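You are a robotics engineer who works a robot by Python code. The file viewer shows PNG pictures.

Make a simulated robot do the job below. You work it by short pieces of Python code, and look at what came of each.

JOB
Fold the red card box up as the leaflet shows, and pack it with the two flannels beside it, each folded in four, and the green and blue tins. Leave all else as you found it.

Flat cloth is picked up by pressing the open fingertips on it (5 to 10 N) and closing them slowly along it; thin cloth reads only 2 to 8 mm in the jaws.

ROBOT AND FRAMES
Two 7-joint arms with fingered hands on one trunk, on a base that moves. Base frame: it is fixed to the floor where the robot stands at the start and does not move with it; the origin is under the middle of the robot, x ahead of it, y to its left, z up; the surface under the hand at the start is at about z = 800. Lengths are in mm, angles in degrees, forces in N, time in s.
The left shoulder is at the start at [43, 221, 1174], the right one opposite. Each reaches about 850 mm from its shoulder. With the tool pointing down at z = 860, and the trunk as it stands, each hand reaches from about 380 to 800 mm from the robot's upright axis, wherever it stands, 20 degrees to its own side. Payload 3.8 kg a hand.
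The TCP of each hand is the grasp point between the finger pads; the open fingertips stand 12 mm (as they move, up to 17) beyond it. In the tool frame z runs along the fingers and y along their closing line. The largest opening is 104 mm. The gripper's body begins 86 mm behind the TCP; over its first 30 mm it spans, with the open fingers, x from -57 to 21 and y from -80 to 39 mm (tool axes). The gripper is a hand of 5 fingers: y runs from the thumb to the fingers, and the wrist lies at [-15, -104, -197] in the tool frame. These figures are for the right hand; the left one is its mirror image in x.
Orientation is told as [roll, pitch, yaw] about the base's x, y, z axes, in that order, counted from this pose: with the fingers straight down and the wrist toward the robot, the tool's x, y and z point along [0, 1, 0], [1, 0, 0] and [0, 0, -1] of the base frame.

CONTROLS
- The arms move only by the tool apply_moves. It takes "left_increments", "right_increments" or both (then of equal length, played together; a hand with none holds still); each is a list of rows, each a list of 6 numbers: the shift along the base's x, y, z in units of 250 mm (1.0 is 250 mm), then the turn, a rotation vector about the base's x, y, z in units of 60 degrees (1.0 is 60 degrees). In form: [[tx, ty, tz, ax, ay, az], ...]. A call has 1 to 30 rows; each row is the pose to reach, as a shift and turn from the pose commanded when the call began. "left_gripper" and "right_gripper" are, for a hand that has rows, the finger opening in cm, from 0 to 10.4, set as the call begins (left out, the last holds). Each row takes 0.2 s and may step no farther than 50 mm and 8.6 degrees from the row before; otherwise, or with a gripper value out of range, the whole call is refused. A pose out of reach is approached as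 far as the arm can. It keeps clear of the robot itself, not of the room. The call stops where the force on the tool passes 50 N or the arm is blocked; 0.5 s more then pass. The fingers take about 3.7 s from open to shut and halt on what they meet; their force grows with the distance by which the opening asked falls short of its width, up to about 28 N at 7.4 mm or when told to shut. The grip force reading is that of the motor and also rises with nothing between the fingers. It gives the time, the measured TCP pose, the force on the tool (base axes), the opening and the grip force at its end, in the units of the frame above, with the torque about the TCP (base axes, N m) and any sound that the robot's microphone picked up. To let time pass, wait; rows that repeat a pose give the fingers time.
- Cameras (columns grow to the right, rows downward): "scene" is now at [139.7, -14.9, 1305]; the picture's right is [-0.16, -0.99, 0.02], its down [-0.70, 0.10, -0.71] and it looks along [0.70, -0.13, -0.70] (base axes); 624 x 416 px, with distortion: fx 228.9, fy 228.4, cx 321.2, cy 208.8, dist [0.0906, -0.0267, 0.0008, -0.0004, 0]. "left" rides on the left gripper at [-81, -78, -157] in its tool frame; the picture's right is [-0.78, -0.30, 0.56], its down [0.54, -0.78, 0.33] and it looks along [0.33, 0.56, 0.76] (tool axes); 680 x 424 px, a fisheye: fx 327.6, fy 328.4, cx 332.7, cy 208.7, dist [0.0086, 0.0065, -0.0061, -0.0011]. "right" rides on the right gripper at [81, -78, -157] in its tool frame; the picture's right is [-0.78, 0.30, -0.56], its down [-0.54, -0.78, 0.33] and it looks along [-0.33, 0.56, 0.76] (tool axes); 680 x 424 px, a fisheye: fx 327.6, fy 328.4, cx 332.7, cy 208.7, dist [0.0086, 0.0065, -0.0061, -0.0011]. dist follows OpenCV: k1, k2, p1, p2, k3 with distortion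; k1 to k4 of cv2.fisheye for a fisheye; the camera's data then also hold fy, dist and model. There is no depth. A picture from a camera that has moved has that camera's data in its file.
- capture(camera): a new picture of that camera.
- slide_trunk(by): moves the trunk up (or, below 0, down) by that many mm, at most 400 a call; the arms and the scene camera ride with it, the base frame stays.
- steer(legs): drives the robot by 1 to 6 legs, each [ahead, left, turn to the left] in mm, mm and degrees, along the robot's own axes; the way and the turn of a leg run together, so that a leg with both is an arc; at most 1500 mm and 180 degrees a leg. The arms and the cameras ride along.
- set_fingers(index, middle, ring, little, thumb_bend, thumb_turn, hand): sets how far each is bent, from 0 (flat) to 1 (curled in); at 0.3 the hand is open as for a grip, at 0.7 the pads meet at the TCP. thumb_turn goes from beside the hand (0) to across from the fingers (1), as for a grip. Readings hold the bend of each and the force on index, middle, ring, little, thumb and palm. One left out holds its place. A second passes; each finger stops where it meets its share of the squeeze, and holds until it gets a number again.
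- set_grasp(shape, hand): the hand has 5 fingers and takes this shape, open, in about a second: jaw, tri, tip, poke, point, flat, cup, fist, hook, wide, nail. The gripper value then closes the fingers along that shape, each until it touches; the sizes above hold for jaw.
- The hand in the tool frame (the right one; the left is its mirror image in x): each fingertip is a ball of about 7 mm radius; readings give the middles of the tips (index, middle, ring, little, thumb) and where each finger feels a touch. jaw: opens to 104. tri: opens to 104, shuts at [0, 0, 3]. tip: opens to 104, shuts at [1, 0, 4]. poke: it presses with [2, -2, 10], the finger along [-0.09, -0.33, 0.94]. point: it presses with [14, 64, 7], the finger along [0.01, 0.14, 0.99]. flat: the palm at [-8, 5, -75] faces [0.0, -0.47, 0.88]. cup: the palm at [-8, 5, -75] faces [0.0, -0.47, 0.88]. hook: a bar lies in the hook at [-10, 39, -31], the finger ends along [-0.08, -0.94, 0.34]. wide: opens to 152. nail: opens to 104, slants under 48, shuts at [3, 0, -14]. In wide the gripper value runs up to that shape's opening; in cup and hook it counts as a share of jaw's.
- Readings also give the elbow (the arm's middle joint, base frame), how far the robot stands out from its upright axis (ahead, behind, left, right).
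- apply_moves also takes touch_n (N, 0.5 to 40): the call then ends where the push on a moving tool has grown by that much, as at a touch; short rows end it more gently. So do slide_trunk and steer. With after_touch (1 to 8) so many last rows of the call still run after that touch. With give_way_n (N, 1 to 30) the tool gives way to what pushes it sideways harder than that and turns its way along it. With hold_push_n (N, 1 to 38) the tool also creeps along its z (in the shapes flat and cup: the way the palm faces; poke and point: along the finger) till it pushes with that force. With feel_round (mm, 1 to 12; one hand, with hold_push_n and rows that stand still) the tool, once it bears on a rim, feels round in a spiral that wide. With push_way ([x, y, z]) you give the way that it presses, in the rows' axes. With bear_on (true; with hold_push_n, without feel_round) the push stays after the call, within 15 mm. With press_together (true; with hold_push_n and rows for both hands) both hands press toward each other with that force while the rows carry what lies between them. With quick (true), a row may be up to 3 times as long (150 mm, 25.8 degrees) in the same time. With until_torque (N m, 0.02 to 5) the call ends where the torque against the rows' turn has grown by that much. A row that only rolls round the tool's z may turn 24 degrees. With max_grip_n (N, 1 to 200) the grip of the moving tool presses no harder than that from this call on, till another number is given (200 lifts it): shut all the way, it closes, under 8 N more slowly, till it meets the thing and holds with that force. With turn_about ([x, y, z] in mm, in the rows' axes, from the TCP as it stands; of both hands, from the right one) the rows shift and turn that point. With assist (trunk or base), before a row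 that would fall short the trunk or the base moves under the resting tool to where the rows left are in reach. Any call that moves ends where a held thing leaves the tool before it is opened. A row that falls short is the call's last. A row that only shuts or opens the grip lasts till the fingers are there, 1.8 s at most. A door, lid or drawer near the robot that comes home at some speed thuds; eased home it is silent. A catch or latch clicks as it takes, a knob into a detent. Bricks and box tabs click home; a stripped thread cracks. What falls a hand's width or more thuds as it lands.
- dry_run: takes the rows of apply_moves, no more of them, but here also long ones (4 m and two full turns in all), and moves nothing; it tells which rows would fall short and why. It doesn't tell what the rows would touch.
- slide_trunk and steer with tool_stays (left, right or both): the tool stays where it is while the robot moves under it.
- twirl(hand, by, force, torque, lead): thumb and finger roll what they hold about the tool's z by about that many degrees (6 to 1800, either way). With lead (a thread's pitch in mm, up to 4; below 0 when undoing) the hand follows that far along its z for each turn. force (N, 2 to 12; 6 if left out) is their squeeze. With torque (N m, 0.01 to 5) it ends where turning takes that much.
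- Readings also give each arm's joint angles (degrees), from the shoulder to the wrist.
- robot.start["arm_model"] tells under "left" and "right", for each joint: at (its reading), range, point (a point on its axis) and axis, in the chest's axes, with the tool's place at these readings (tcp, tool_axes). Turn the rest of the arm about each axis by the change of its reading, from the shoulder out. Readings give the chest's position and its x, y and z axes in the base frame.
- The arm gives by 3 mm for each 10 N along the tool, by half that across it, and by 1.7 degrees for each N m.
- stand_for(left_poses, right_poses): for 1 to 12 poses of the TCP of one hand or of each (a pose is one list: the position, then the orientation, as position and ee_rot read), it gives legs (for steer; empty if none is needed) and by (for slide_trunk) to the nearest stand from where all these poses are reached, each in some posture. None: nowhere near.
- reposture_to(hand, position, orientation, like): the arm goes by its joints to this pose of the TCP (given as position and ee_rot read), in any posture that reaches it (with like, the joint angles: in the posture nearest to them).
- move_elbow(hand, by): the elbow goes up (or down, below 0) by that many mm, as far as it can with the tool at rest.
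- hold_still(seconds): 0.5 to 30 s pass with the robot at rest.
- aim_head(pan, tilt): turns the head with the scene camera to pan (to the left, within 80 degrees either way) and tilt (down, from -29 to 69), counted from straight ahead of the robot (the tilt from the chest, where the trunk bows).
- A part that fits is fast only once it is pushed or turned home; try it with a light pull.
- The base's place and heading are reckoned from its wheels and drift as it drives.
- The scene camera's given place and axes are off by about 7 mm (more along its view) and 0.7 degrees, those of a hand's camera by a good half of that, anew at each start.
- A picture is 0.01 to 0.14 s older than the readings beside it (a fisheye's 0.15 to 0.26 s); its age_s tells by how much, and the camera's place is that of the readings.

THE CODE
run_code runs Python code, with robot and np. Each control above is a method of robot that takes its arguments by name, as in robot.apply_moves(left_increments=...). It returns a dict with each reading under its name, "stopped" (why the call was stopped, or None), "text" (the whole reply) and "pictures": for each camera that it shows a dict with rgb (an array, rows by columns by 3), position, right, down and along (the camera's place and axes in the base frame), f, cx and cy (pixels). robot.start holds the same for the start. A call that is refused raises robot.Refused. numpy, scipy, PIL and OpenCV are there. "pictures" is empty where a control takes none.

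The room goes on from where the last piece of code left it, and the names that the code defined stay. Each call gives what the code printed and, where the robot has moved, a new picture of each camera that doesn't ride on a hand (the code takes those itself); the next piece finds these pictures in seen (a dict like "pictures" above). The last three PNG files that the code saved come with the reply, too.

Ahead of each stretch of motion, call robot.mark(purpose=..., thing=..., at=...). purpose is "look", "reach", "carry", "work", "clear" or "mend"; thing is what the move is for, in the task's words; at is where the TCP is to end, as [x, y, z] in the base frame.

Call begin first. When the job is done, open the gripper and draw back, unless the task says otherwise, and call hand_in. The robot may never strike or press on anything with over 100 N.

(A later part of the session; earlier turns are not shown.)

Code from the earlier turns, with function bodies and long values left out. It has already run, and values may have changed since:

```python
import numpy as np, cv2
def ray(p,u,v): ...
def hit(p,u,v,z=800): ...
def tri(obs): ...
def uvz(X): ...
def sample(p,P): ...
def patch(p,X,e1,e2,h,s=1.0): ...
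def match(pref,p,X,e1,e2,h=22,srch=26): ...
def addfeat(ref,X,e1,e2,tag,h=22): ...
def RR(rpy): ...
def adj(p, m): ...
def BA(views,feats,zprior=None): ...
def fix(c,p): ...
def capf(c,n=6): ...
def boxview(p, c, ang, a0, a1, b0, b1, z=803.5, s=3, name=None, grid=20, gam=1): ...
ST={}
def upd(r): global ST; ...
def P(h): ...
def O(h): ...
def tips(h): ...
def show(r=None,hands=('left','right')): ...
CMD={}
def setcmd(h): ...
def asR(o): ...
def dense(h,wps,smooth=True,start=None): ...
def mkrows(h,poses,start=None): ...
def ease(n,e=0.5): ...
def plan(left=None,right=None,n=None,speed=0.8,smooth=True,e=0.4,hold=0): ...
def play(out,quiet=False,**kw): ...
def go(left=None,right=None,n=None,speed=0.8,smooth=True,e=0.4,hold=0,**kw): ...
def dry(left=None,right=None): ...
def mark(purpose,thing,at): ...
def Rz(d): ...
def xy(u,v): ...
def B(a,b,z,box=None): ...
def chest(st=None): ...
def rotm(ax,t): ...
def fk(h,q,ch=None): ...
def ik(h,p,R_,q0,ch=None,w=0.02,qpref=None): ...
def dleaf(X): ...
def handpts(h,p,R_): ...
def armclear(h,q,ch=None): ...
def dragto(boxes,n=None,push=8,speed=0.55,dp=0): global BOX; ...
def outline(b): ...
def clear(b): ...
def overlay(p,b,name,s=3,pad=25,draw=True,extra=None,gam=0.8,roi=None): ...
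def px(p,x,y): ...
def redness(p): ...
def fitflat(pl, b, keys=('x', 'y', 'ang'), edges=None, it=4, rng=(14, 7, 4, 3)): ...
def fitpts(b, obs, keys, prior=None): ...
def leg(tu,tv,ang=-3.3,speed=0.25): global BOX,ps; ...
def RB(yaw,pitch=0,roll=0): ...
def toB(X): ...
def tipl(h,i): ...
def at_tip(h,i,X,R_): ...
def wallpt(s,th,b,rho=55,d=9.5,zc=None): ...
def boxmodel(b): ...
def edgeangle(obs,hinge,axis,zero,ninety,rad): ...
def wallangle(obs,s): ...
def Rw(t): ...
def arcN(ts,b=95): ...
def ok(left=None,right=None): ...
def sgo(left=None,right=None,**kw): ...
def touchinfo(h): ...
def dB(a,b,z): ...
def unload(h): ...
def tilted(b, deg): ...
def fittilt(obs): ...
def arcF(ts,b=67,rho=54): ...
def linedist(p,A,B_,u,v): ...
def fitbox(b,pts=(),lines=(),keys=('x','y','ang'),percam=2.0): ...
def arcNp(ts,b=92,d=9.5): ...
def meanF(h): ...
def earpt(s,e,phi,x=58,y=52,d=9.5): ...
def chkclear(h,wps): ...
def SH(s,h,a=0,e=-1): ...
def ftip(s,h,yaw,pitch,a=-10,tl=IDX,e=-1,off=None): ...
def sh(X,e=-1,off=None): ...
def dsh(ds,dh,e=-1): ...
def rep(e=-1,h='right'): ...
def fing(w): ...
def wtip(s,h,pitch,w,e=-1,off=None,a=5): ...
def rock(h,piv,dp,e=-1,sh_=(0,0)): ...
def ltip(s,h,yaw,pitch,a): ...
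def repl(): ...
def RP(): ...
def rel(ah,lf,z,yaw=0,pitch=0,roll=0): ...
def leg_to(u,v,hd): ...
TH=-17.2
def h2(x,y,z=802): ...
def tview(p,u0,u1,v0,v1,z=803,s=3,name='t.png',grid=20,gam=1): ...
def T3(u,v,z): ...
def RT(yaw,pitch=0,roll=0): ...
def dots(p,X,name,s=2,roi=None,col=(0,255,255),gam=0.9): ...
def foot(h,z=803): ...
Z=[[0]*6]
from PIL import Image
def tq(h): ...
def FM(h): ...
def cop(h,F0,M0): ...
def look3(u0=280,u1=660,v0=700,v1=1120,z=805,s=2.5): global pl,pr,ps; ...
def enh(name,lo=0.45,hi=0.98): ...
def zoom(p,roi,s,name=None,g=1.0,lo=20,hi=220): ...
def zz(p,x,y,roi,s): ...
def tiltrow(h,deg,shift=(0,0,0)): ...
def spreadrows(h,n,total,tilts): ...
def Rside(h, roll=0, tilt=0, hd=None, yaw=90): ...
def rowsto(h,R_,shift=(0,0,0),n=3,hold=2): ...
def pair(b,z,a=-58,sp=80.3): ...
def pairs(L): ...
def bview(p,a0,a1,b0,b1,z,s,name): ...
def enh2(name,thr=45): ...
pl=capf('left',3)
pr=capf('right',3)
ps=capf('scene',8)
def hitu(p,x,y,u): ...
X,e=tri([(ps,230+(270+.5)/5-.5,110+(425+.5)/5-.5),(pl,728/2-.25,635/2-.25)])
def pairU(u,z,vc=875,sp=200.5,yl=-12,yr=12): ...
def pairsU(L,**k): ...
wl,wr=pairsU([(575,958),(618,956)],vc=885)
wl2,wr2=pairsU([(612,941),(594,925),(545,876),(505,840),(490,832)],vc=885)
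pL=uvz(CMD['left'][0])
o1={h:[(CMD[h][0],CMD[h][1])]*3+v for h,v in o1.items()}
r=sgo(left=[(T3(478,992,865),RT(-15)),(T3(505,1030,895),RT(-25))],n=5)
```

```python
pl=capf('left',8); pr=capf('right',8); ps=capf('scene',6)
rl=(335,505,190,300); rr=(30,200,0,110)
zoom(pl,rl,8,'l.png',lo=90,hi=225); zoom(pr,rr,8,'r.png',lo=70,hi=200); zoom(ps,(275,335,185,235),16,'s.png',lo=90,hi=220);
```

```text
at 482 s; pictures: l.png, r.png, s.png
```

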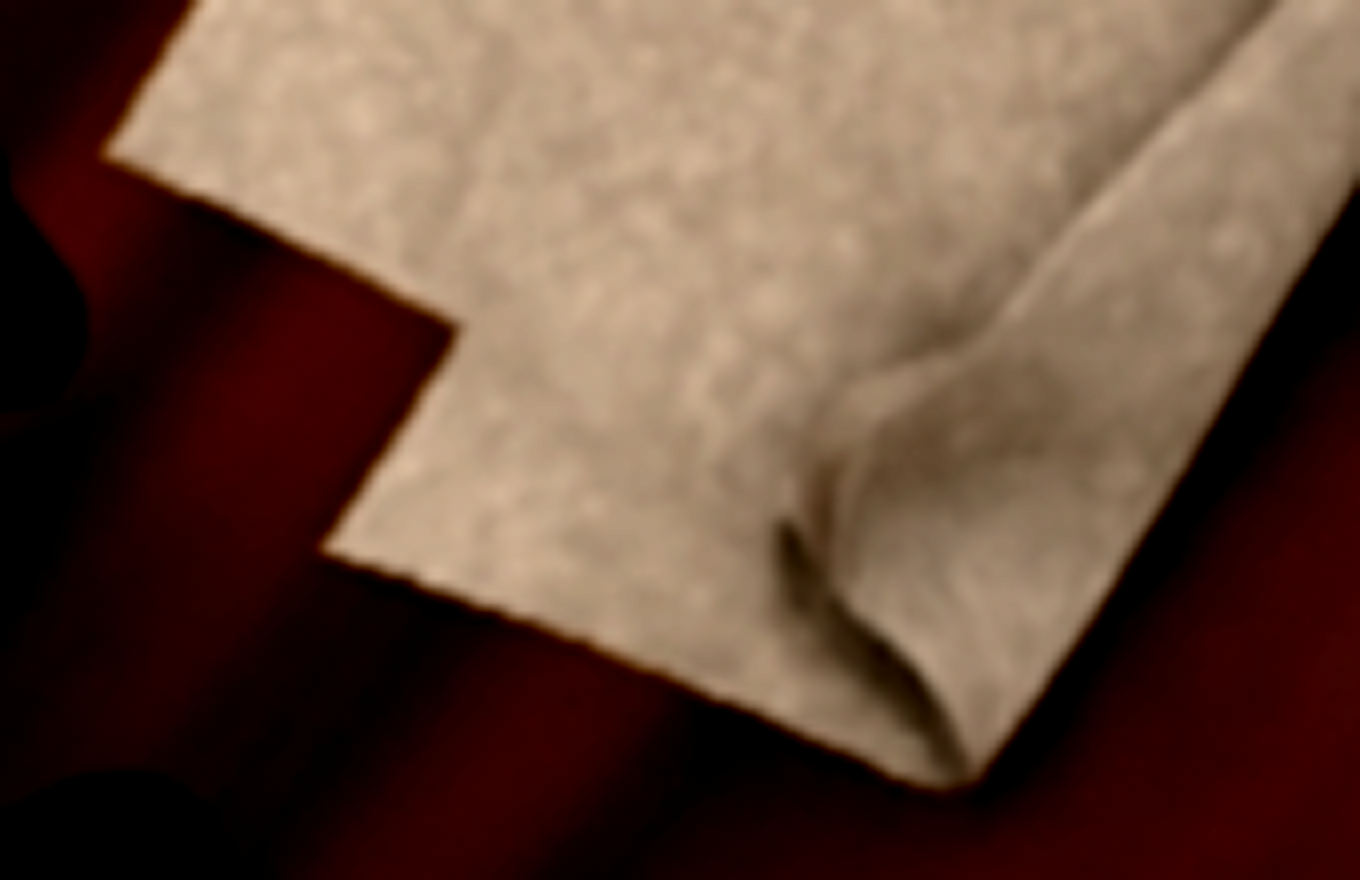

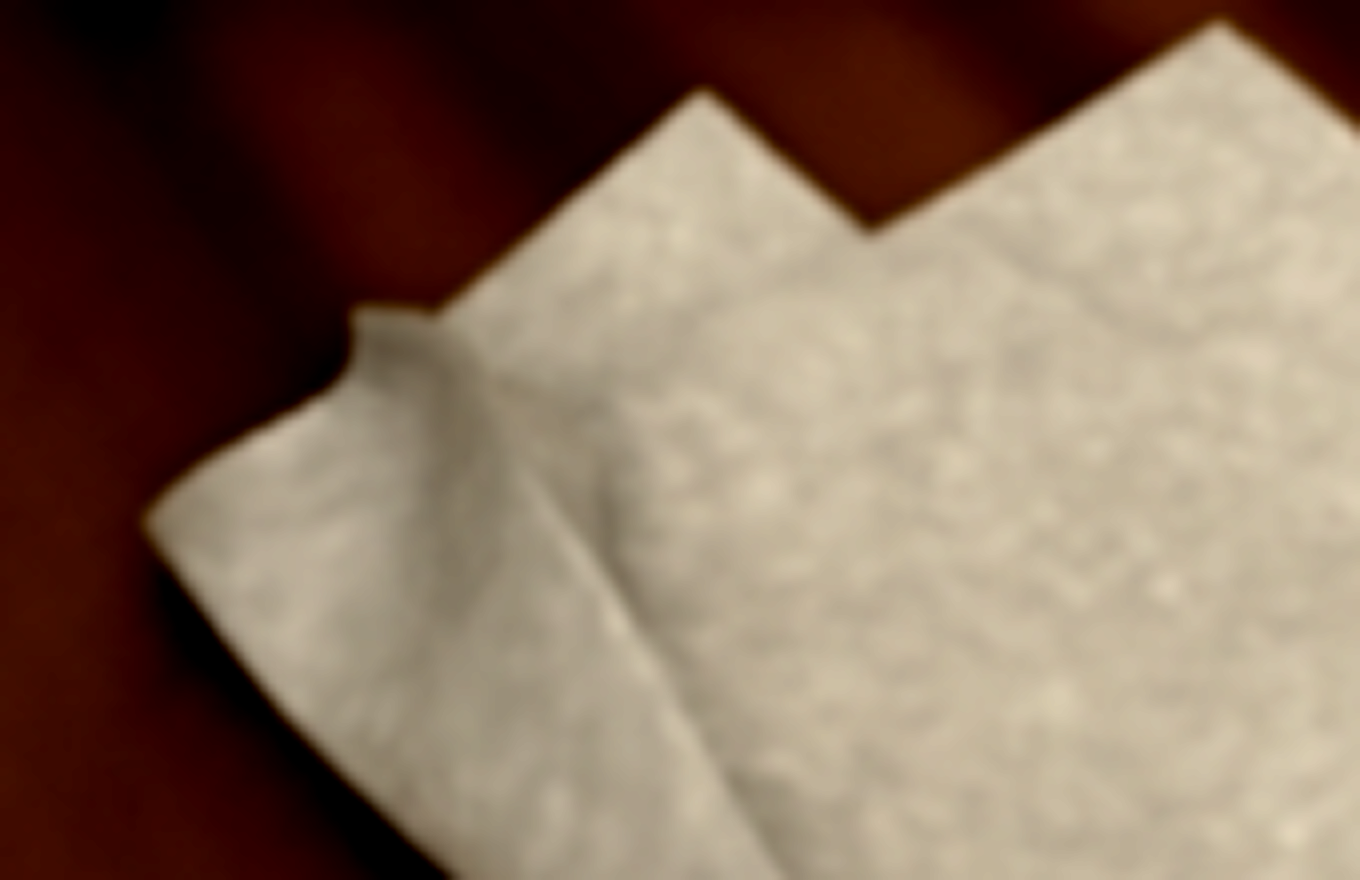

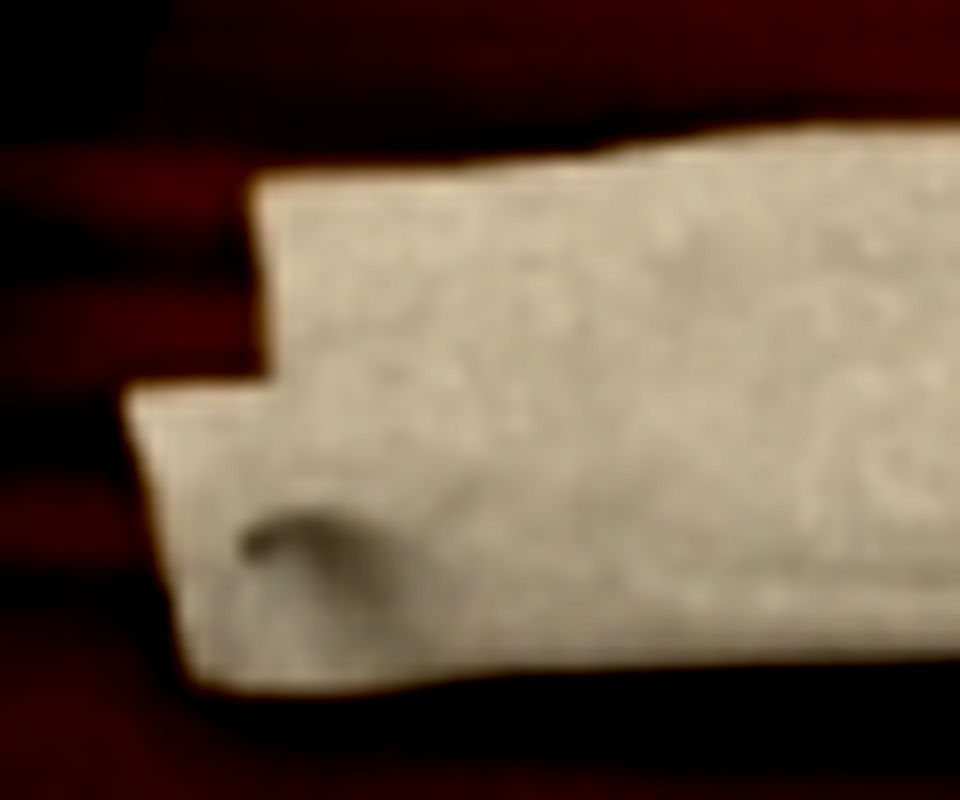

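```python
rs=(275,335,185,235)
Q={}
for nm,a_,b_,c_ in (('long corner',(100,152),(1220,15),(250,175)),('short corner',(318,548),(703,85),(122,388)),('spine end',(960,790),(140,520),(195,685)),('crest',(832,592),(355,310),(245,550))):
    X,e=tri([zz(pl,*a_,rl,8),zz(pr,*b_,rr,8),zz(ps,*c_,rs,16)]); X2,e2=tri([zz(pl,*a_,rl,8),zz(pr,*b_,rr,8)]); Q[nm]=X2; print(nm,uvz(X),uvz(X2),e2)
print('base of pleat',uvz(hit(*zz(pl,775,515,rl,8),802)),uvz(hit(*zz(pr,480,375,rr,8),802)), 'ridge',uvz(tri([zz(pl,850,420,rl,8),zz(pr,490,370,rr,8)])[0]))
print('far right corner',uvz(hit(pl,952/2,35/2,802)),uvz(P('right')))
```

```text
long corner [ 591.2 1007.2  796.4] [ 593.  1009.4  794.8] [array([0.6, 0.7]), array([ 0.9, -0.5])]
short corner [ 535.6 1025.7  796.4] [ 537.7 1029.1  793.7] [array([0.7, 0.8]), array([ 1. , -0.6])]
spine end [ 461.4 1002.9  803.2] [ 462.2 1006.3  799.9] [array([1., 1.]), array([ 1.3, -0.9])]
crest [478.3 995.  820.6] [479.3 998.2 818.9] [array([0.1, 0.1]), array([ 0.1, -0.1])]
base of pleat [494.7 996.  802. ] [492.7 999.2 802. ] ridge [486.3 984.9 819.2]
far right corner [593.3 758.6 802. ] [490.6 783.6 828.8]
at 482 s; pictures: none, as the robot has not moved
```

```python
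RL=RT(-14,0)
mark('mend','grey flannel: pinch the standing pleat at the middle of the left edge',T3(480,983,823))
r=sgo(left=[(T3(484,992,868),RL),(T3(480,983,843),RL)],n=6,left_gripper=2.2)
pl=capf('left',5); pr=capf('right',5); ps=capf('scene',5)
rl=(290,440,200,340); rr=(30,200,0,110)
zoom(pl,rl,7,'l.png',lo=20,hi=225); zoom(pr,rr,8,'r.png',lo=20,hi=200); zoom(ps,(275,335,185,235),16,'s.png',lo=20,hi=220)
print(np.array([uvz(t) for t in tips('left')]))
```

```text
t 483.3 stopped: None | base [215.3, 868.6, -16.5] chest [218.6, 865.0, 1178.6]
  left [749.9, 798.6, 840.0] [0.2, 0.6, -31.2] F [0.3, 0.2, 0.0] w 22.1 jaw ff [0.1, 0.0, 0.0, 0.0, 0.0, 0.0] elb [521.1, 1152.1, 979.1] q [42.9, 32.9, -48.4, 104.8, 28.0, -73.9, 35.9]
   > left joints allow a turn about the tool's z of: [150.0, -70.0]
[[ 495.7  974.5  835.3]
 [ 501.   989.9  836.1]
 [ 505.4 1006.7  839.9]
 [ 511.1 1021.3  851.7]
 [ 462.1  990.   837.3]]
at 483 s; pictures: scene, l.png, r.png, s.png
```

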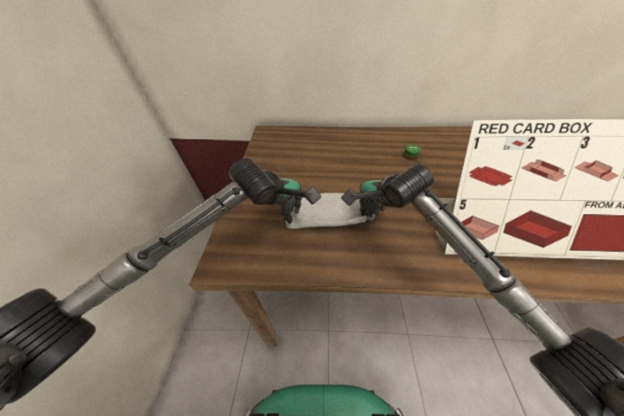

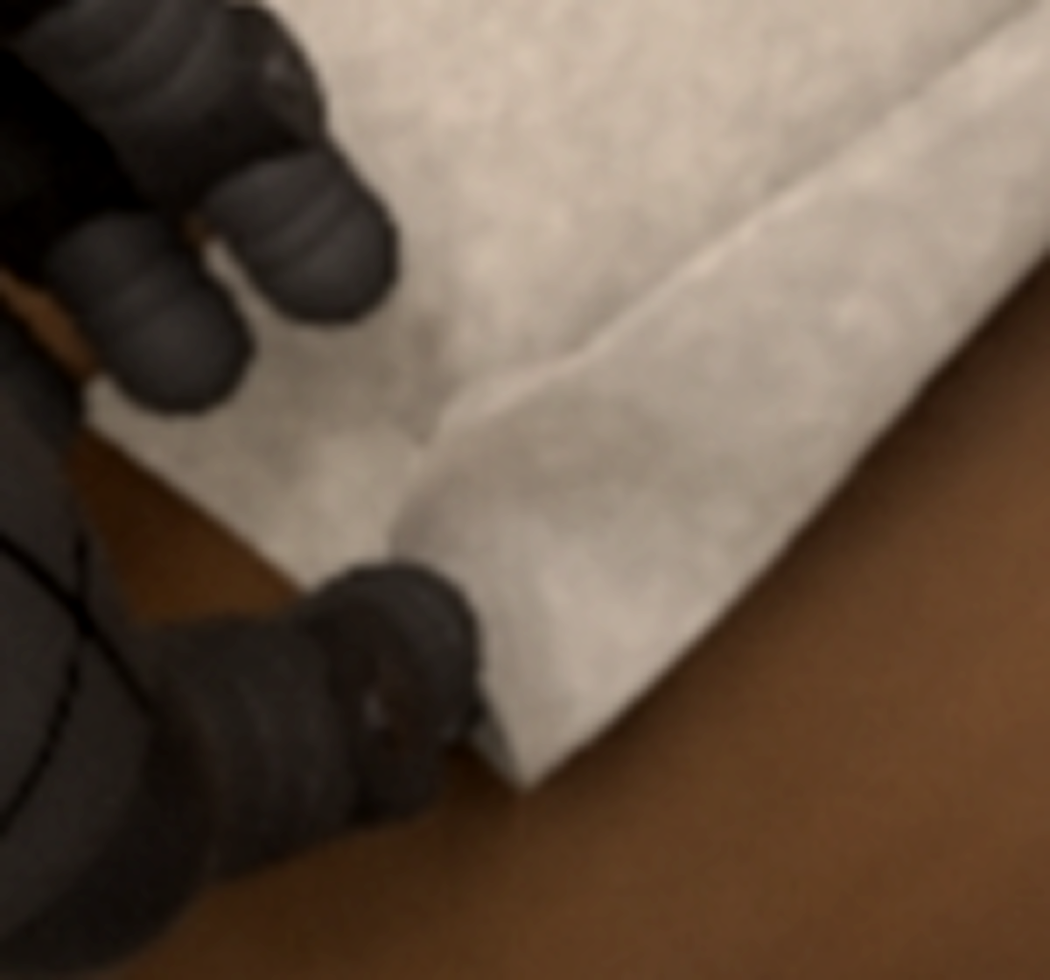

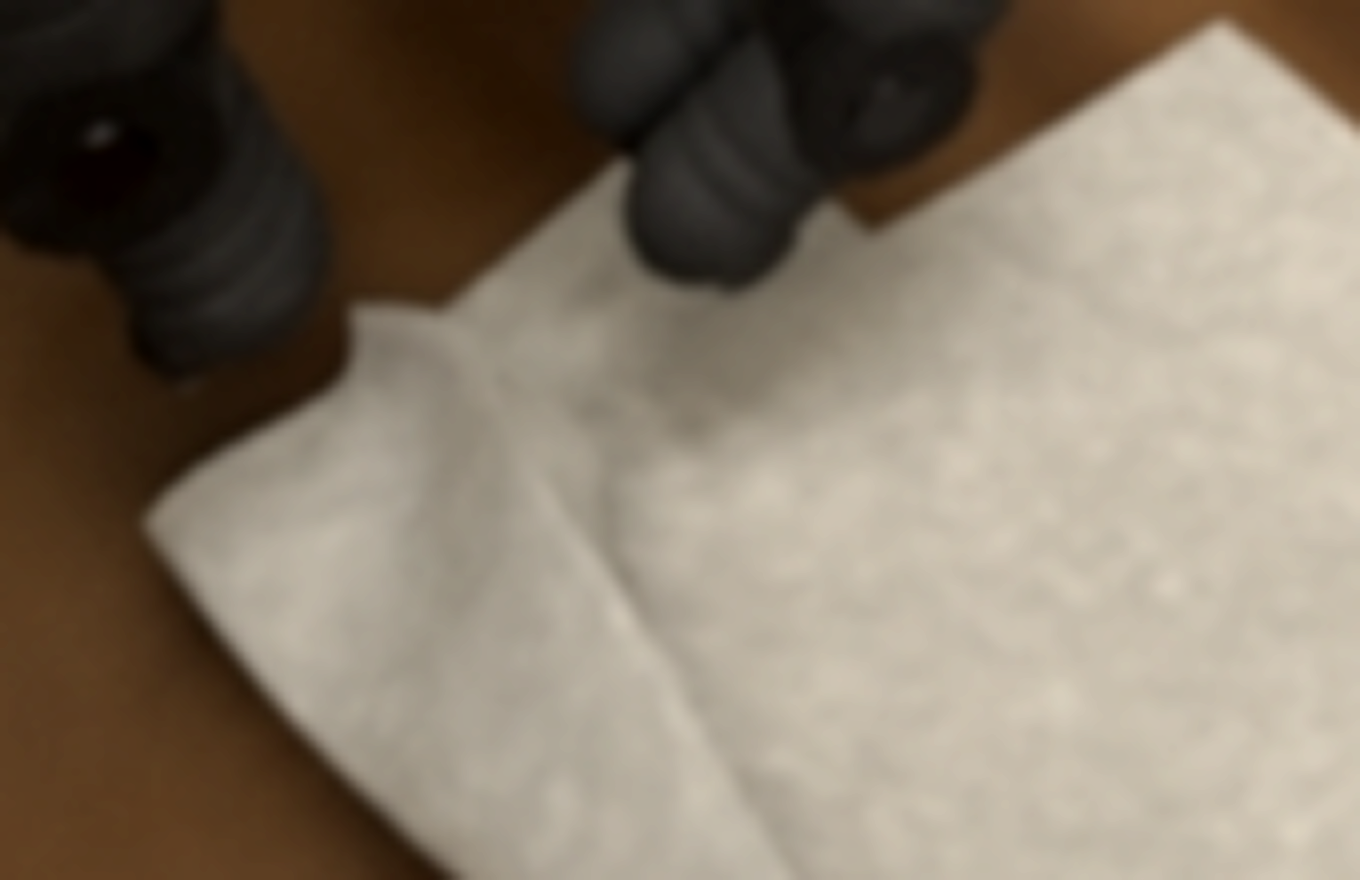

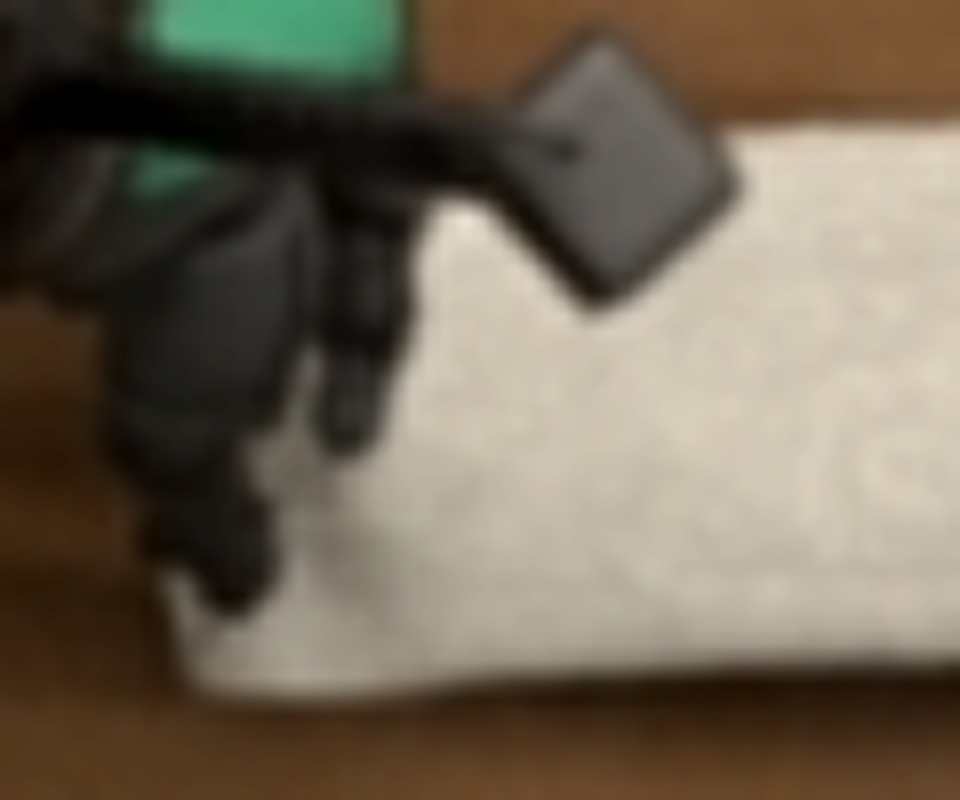

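```python
Ti,_=tri([zz(pl,325,255,rl,7),zz(pr,712,205,rr,8)]); Tt,_=tri([zz(pl,402,640,rl,7),zz(pr,225,255,rr,8)])
print('index',uvz(Ti),uvz(tips('left')[0]),'thumb',uvz(Tt),uvz(tips('left')[4]))
def corr(p,pix,true):   # shift the camera so that the seen tip falls on the told tip
    q=dict(p); d=ray(p,*pix[1:]); o=np.array(p['position'],float); t=(true-o)@d; q['position']=o+(true-(o+t*d)); return q
plc=corr(pl,zz(pl,325,255,rl,7),tips('left')[0]); prc=corr(pr,zz(pr,712,205,rr,8),tips('left')[0])
for nm,a_,b_ in (('spine end',(527,790),(142,520)),('ridge',(470,400),(490,372)),('ridge2',(580,355),(545,490)),('crest top',(392,535),(432,315))):
    X,e=tri([zz(plc,*a_,rl,7),zz(prc,*b_,rr,8)]); print(nm,uvz(X),e)
print([uvz(hit(*zz(prc,355,310,rr,8),z)) for z in (820,825,830)])
print([uvz(hit(*zz(plc,450,415,rl,7),z)) for z in (815,820,825,830)])
```

```text
index [497.9 976.2 834.4] [495.7 974.5 835.3] thumb [460.9 986.6 843.1] [462.1 990.  837.3]
spine end [455.6 996.4 809.5] [array([0.8, 0.8]), array([ 0.8, -0.8])]
ridge [475.6 972.3 832.4] [array([1.5, 1.4]), array([ 1.5, -1.5])]
ridge2 [475.3 964.  826.5] [array([0.8, 0.7]), array([ 0.8, -0.8])]
crest top [478.7 988.8 822. ] [array([-0.4, -0.4]), array([-0.4,  0.4])]
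[array([475.3, 995.3, 820. ]), array([472.9, 990.7, 825. ]), array([470.4, 986.1, 830. ])]
[array([486.9, 980. , 815. ]), array([484.1, 978.5, 820. ]), array([481.4, 976.9, 825. ]), array([478.6, 975.4, 830. ])]
at 483 s; pictures: none, as the robot has not moved
```

```python
setcmd('left')
r=sgo(left=[(T3(480,980,830),RL),(T3(480,980,820.5),RL)],n=4,quiet=True); print(uvz(P('left')),r['stopped'],ST['left_contact_force'])
r=upd(robot.apply_moves(left_increments=Z*6,left_gripper=0)); setcmd('left'); show(r,('left',)); print(ST['left_fingertips'],ST['left_grasp_force'])
pl=capf('left',3); pr=capf('right',3); ps=capf('scene',3)
zoom(pl,rl,7,'l.png',lo=20,hi=225); zoom(pr,rr,8,'r.png',lo=20,hi=200);
```

```text
[479.4 979.6 820.8] None [0.2, 0.4, -0.1]
t 487.5 stopped: None | base [215.3, 868.6, -16.5] chest [218.6, 865.0, 1178.6]
  left [747.8, 794.0, 820.5] [0.3, 0.1, -31.2] F [0.1, 0.4, 0.1] w 0.0 jaw ff [0.0, 0.1, 0.0, 0.0, 0.1, 0.0] elb [516.0, 1149.1, 973.1] q [41.4, 32.1, -49.5, 103.3, 25.5, -71.4, 36.5]
   > left_mean force: [0.19, 0.35, 0.08]
   > right_mean force: [0.22, 0.14, 0.35]
   > left joints allow a turn about the tool's z of: [140.0, -80.0]
[[-8.2, 4.4, 5.1], [11.9, -1.1, 3.6], [27.1, -0.7, 0.0], [43.1, 1.4, -11.8], [3.7, -2.5, 2.2]] 28.4
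at 488 s; pictures: scene, l.png, r.png
```

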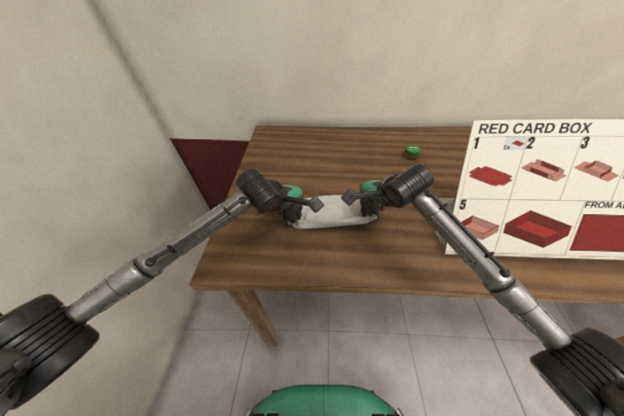

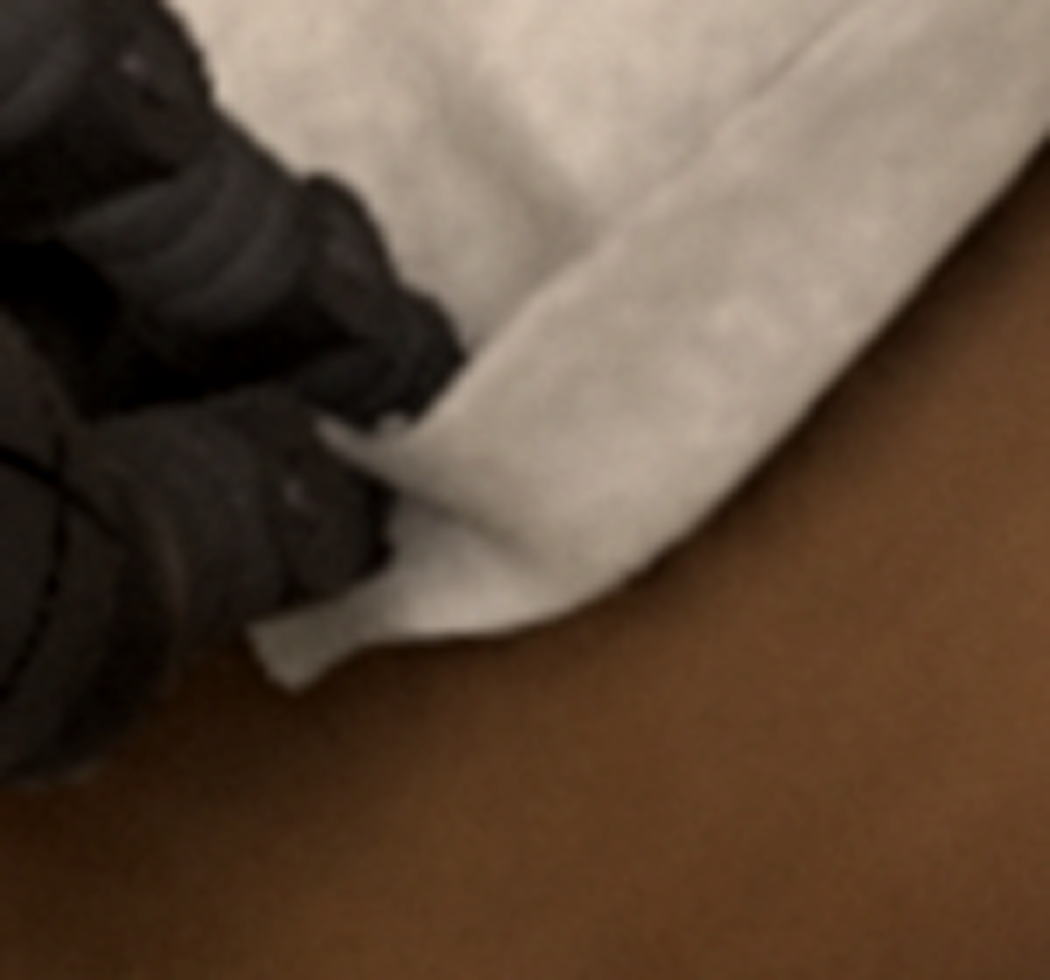

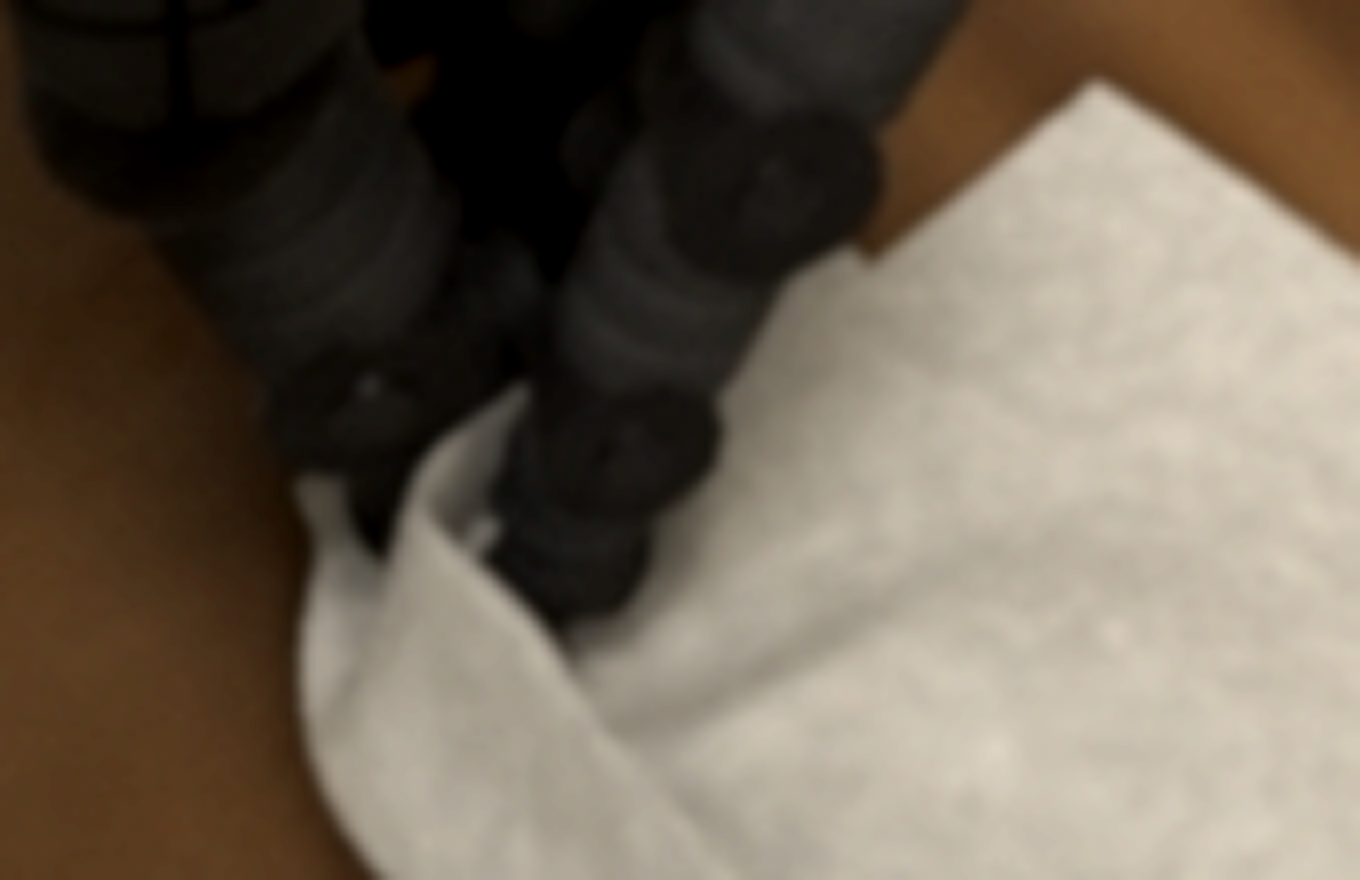

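```python
setcmd('right')
wl=[(T3(484,981,845),RT(-13)),(T3(515,987,905),RT(-12)),(T3(530,988,953),RT(-12))]
wr=[(T3(492,783,846),RT(12)),(T3(517,782,905),RT(12)),(T3(530,782,953),RT(12))]
mark('work','grey flannel: first fold, lift by the middle line',wr[-1][0])
r=sgo(left=wl,right=wr,n=11)
ps=capf('scene',6); pl=capf('left',3); pr=capf('right',3)
zoom(ps,(260,400,150,225),10,'s.png',g=1.0,lo=40,hi=220)
Image.fromarray(pl['rgb']).resize((1360,848),Image.LANCZOS).save('l.png')
Image.fromarray(pr['rgb']).resize((1360,848),Image.LANCZOS).save('r.png')
```

```text
t 490.3 stopped: None | base [215.3, 868.6, -16.5] chest [218.6, 865.0, 1178.8]
  left [798.6, 787.2, 953.0] [-0.1, 0.0, -29.3] F [0.5, 0.3, -0.4] w 0.0 jaw ff [0.0, 0.0, 0.0, 0.1, 0.0, 0.1] elb [565.1, 1115.2, 1021.9] q [57.3, 27.6, -43.7, 98.5, 35.6, -84.8, 31.9]
  right [736.9, 590.4, 952.6] [0.2, 0.4, -5.0] F [0.1, 0.0, 0.2] w 0.0 jaw ff [0.0, 0.0, 0.0, 0.1, 0.0, 0.1] elb [363.1, 498.9, 982.1] q [47.6, 20.5, -28.7, 100.3, 26.5, -91.1, 21.6]
   > left joints allow a turn about the tool's z of: [110.0, -60.0]
   > right joints allow a turn about the tool's z of: [80.0, -120.0]
at 491 s; pictures: scene, s.png, l.png, r.png
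```

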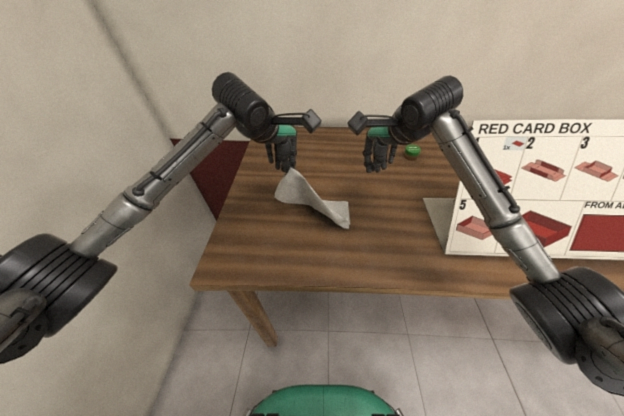

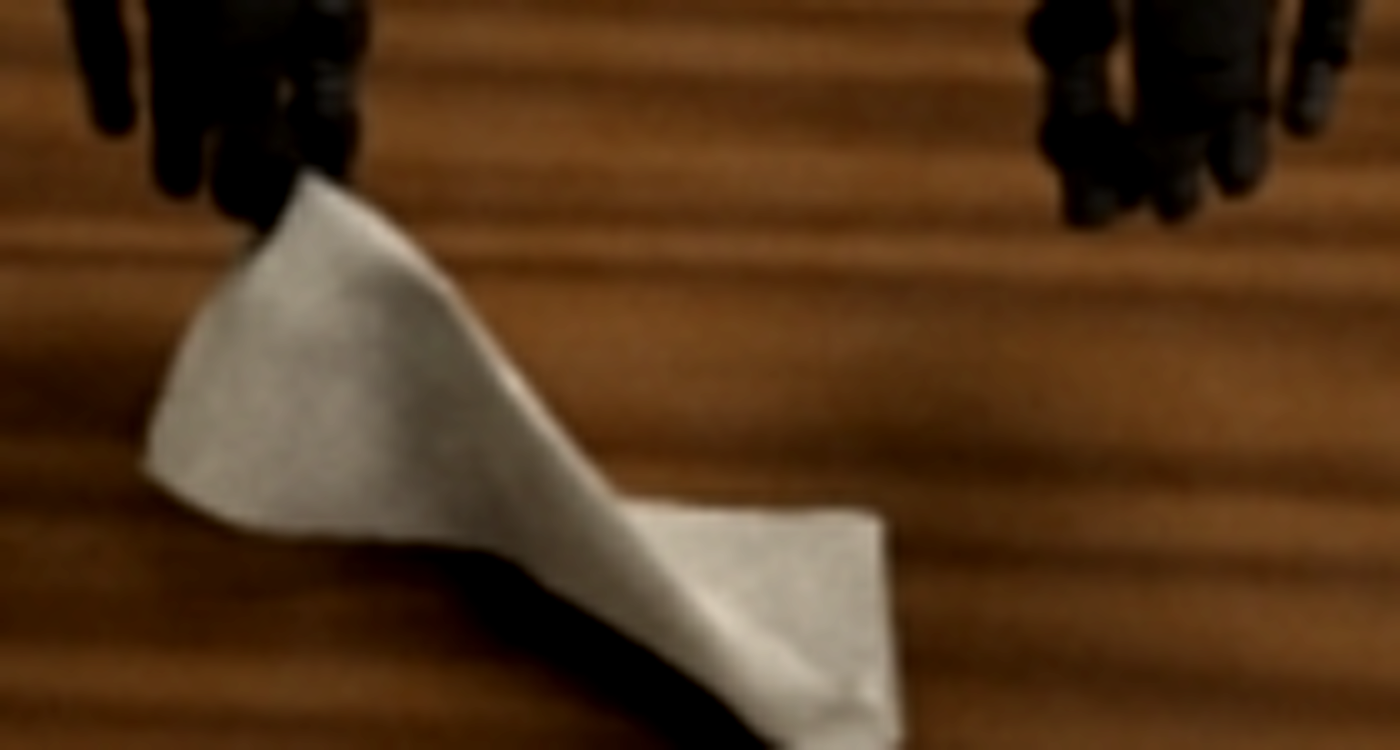

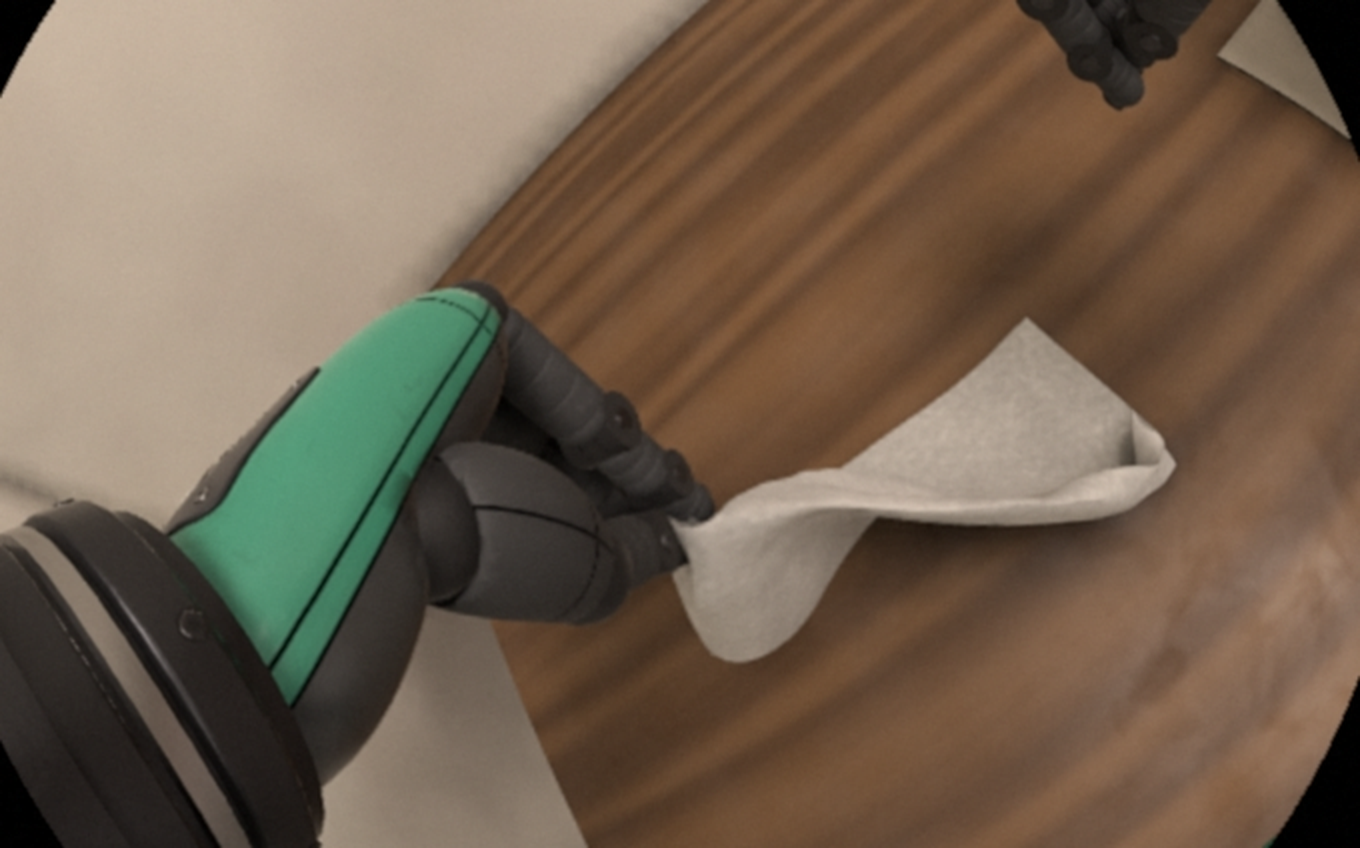

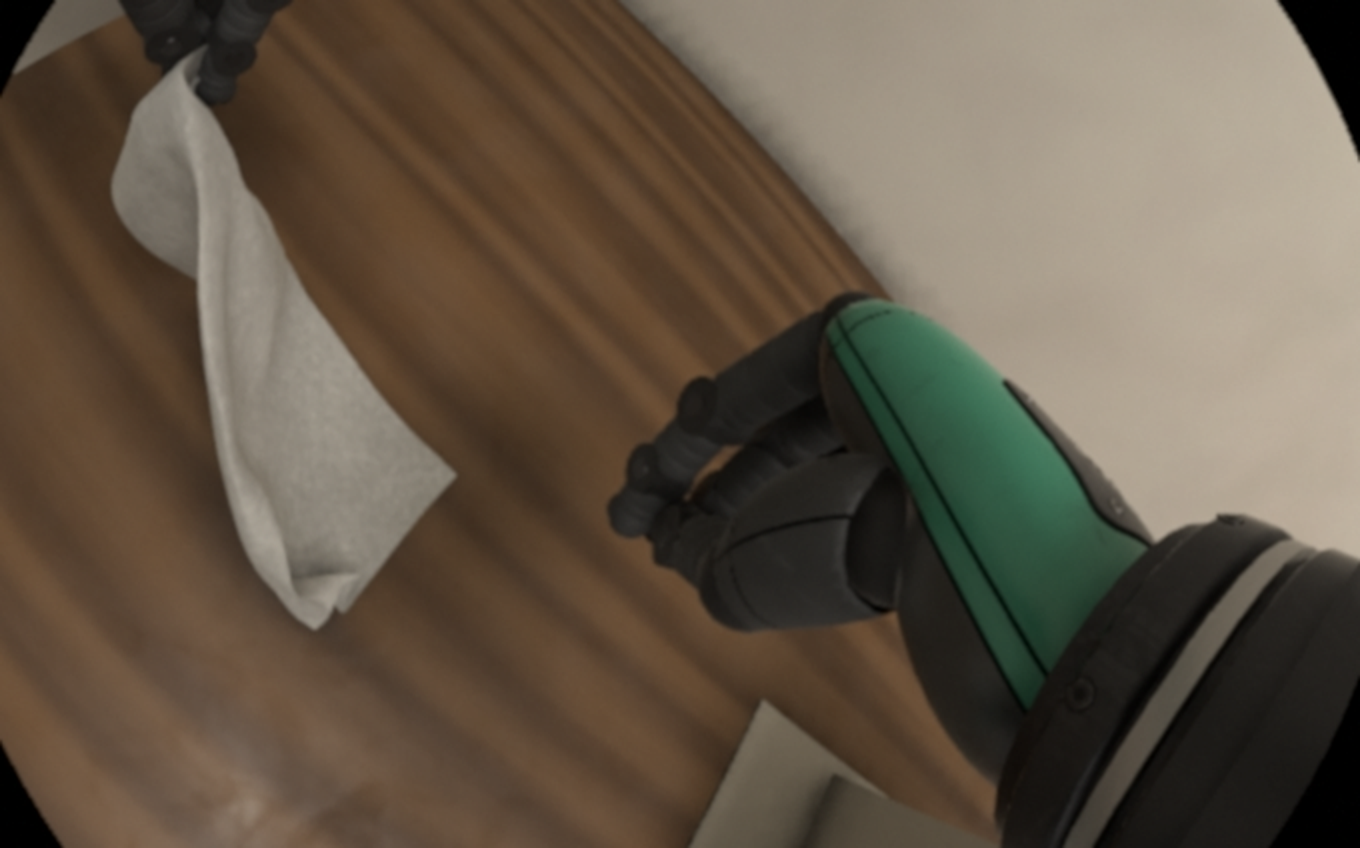

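```python
print(ST['left_fingertips'],ST['right_fingertips'])
rl=(490,610,150,270); rr=(115,245,220,330); rs=(315,365,190,240)
zoom(pl,rl,8,'l.png',lo=60,hi=215); zoom(pr,rr,8,'r.png',lo=50,hi=200); zoom(ps,rs,16,'s.png',lo=60,hi=220);
```

```text
[[-8.2, 4.4, 5.1], [11.9, -1.1, 3.6], [27.6, -1.1, 0.3], [43.1, 1.4, -11.8], [3.2, -1.8, 2.0]] [[9.5, 0.8, 1.6], [-12.1, 2.6, 5.3], [-28.1, 3.6, 0.2], [-43.0, 5.8, -12.6], [-1.2, 4.8, -0.9]]
at 491 s; pictures: l.png, r.png, s.png
```

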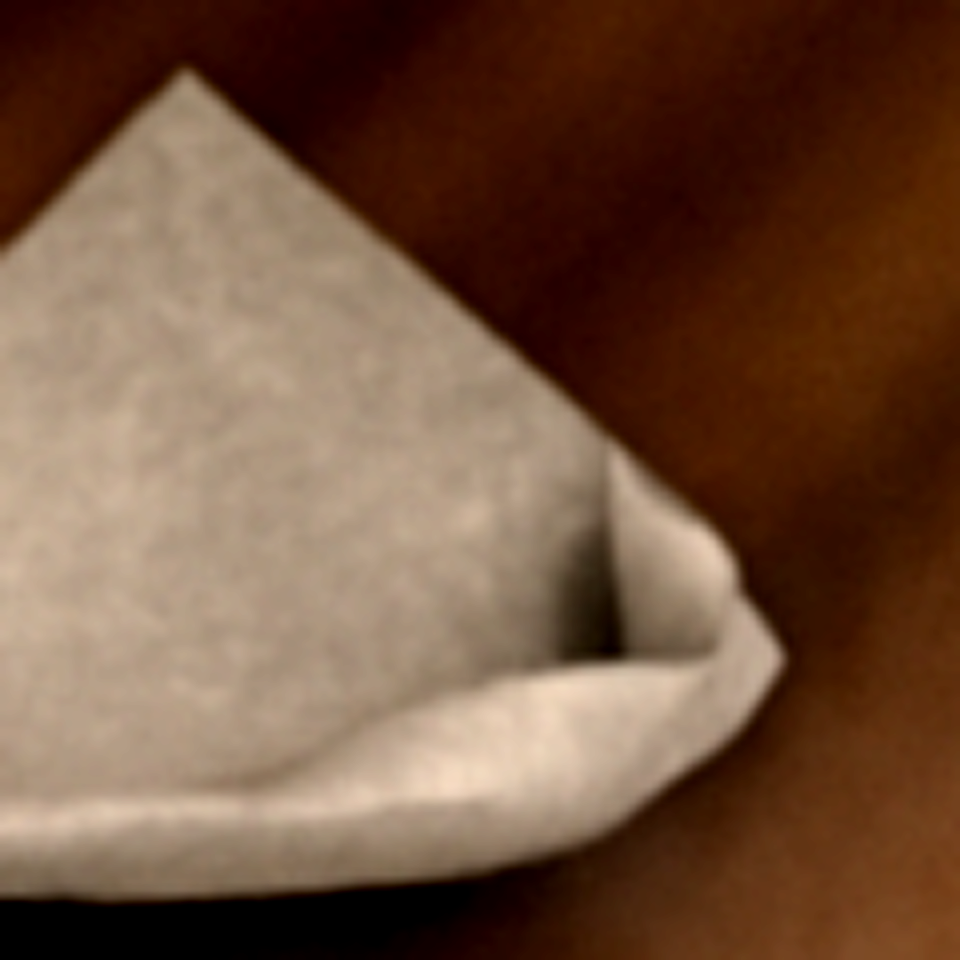

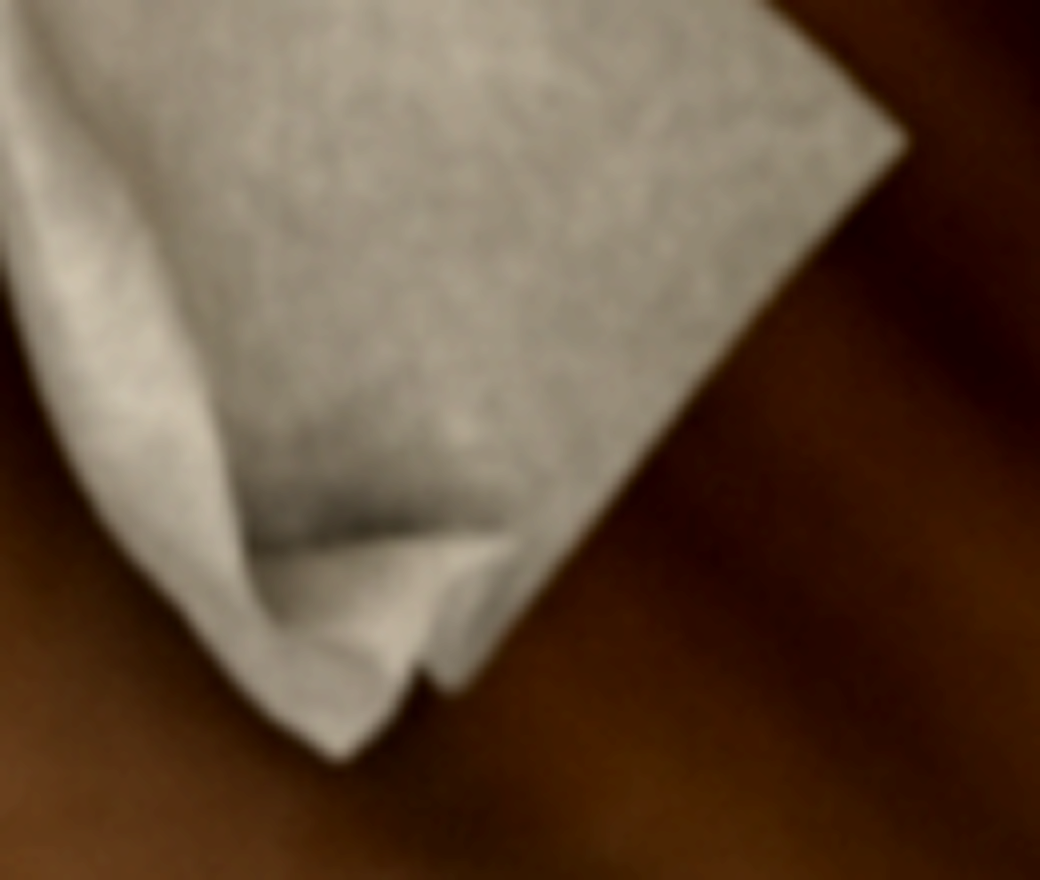

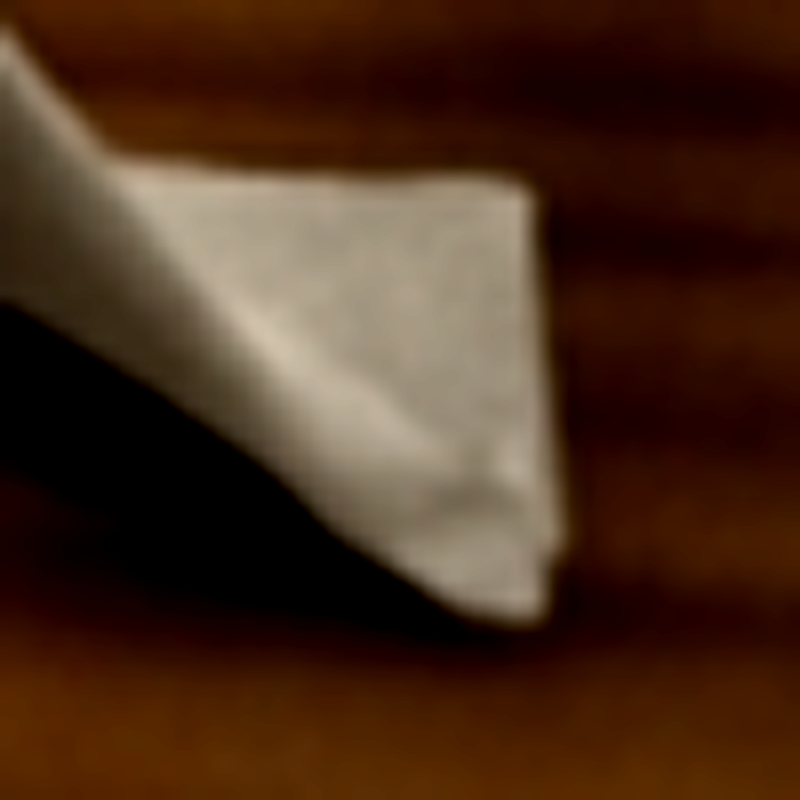

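```python
Q={}
for nm,a_,b_,c_ in (('corner',(185,68),(910,143),(530,185)),('crest tip',(610,440),(520,540),(515,465)),('spine end',(785,660),(340,765),(540,620)),('ridge kink',(715,660),(275,622),None),('ridge',(530,675),(215,420),None)):
    X2,e2=tri([zz(pl,*a_,rl,8),zz(pr,*b_,rr,8)]); Q[nm]=X2
    print(nm,uvz(X2),e2,uvz(tri([zz(pl,*a_,rl,8),zz(pr,*b_,rr,8),zz(ps,*c_,rs,16)])[0]) if c_ else '')
zc=Q['corner'][2]
print('fold1',uvz(hit(*zz(pr,455,690,rr,8),zc+2)),'corner on table',uvz(hit(*zz(pr,910,143,rr,8),804)),uvz(hit(*zz(ps,530,185,rs,16),804)))
print('crest inner', [uvz(hit(*zz(pr,255,555,rr,8),z)) for z in (805,815)],[uvz(hit(*zz(pl,622,655,rl,8),z)) for z in (805,815)])
```

```text
corner [565.5 827.7 797. ] [array([1.1, 1.1]), array([ 1. , -1.2])] [563.8 828.2 801.8]
crest tip [490.5 832.6 813.9] [array([0.6, 0.7]), array([ 0.6, -0.7])] [491.  833.  809.6]
spine end [459.8 831.3 797.3] [array([1., 1.]), array([ 0.9, -1.1])] [459.4 832.5 805. ]
ridge kink [463.5 846.7 829.4] [array([0.6, 0.6]), array([ 0.5, -0.6])] 
ridge [474.5 864.1 838.3] [array([1.5, 1.6]), array([ 1.4, -1.7])] 
fold1 [473.9 826.8 799. ] corner on table [560.9 828.  804. ] [562.4 827.8 804. ]
crest inner [array([469.1, 853.5, 805. ]), array([468. , 853.1, 815. ])] [array([474.9, 847. , 805. ]), array([473.6, 849.7, 815. ])]
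at 491 s; pictures: none, as the robot has not moved
```

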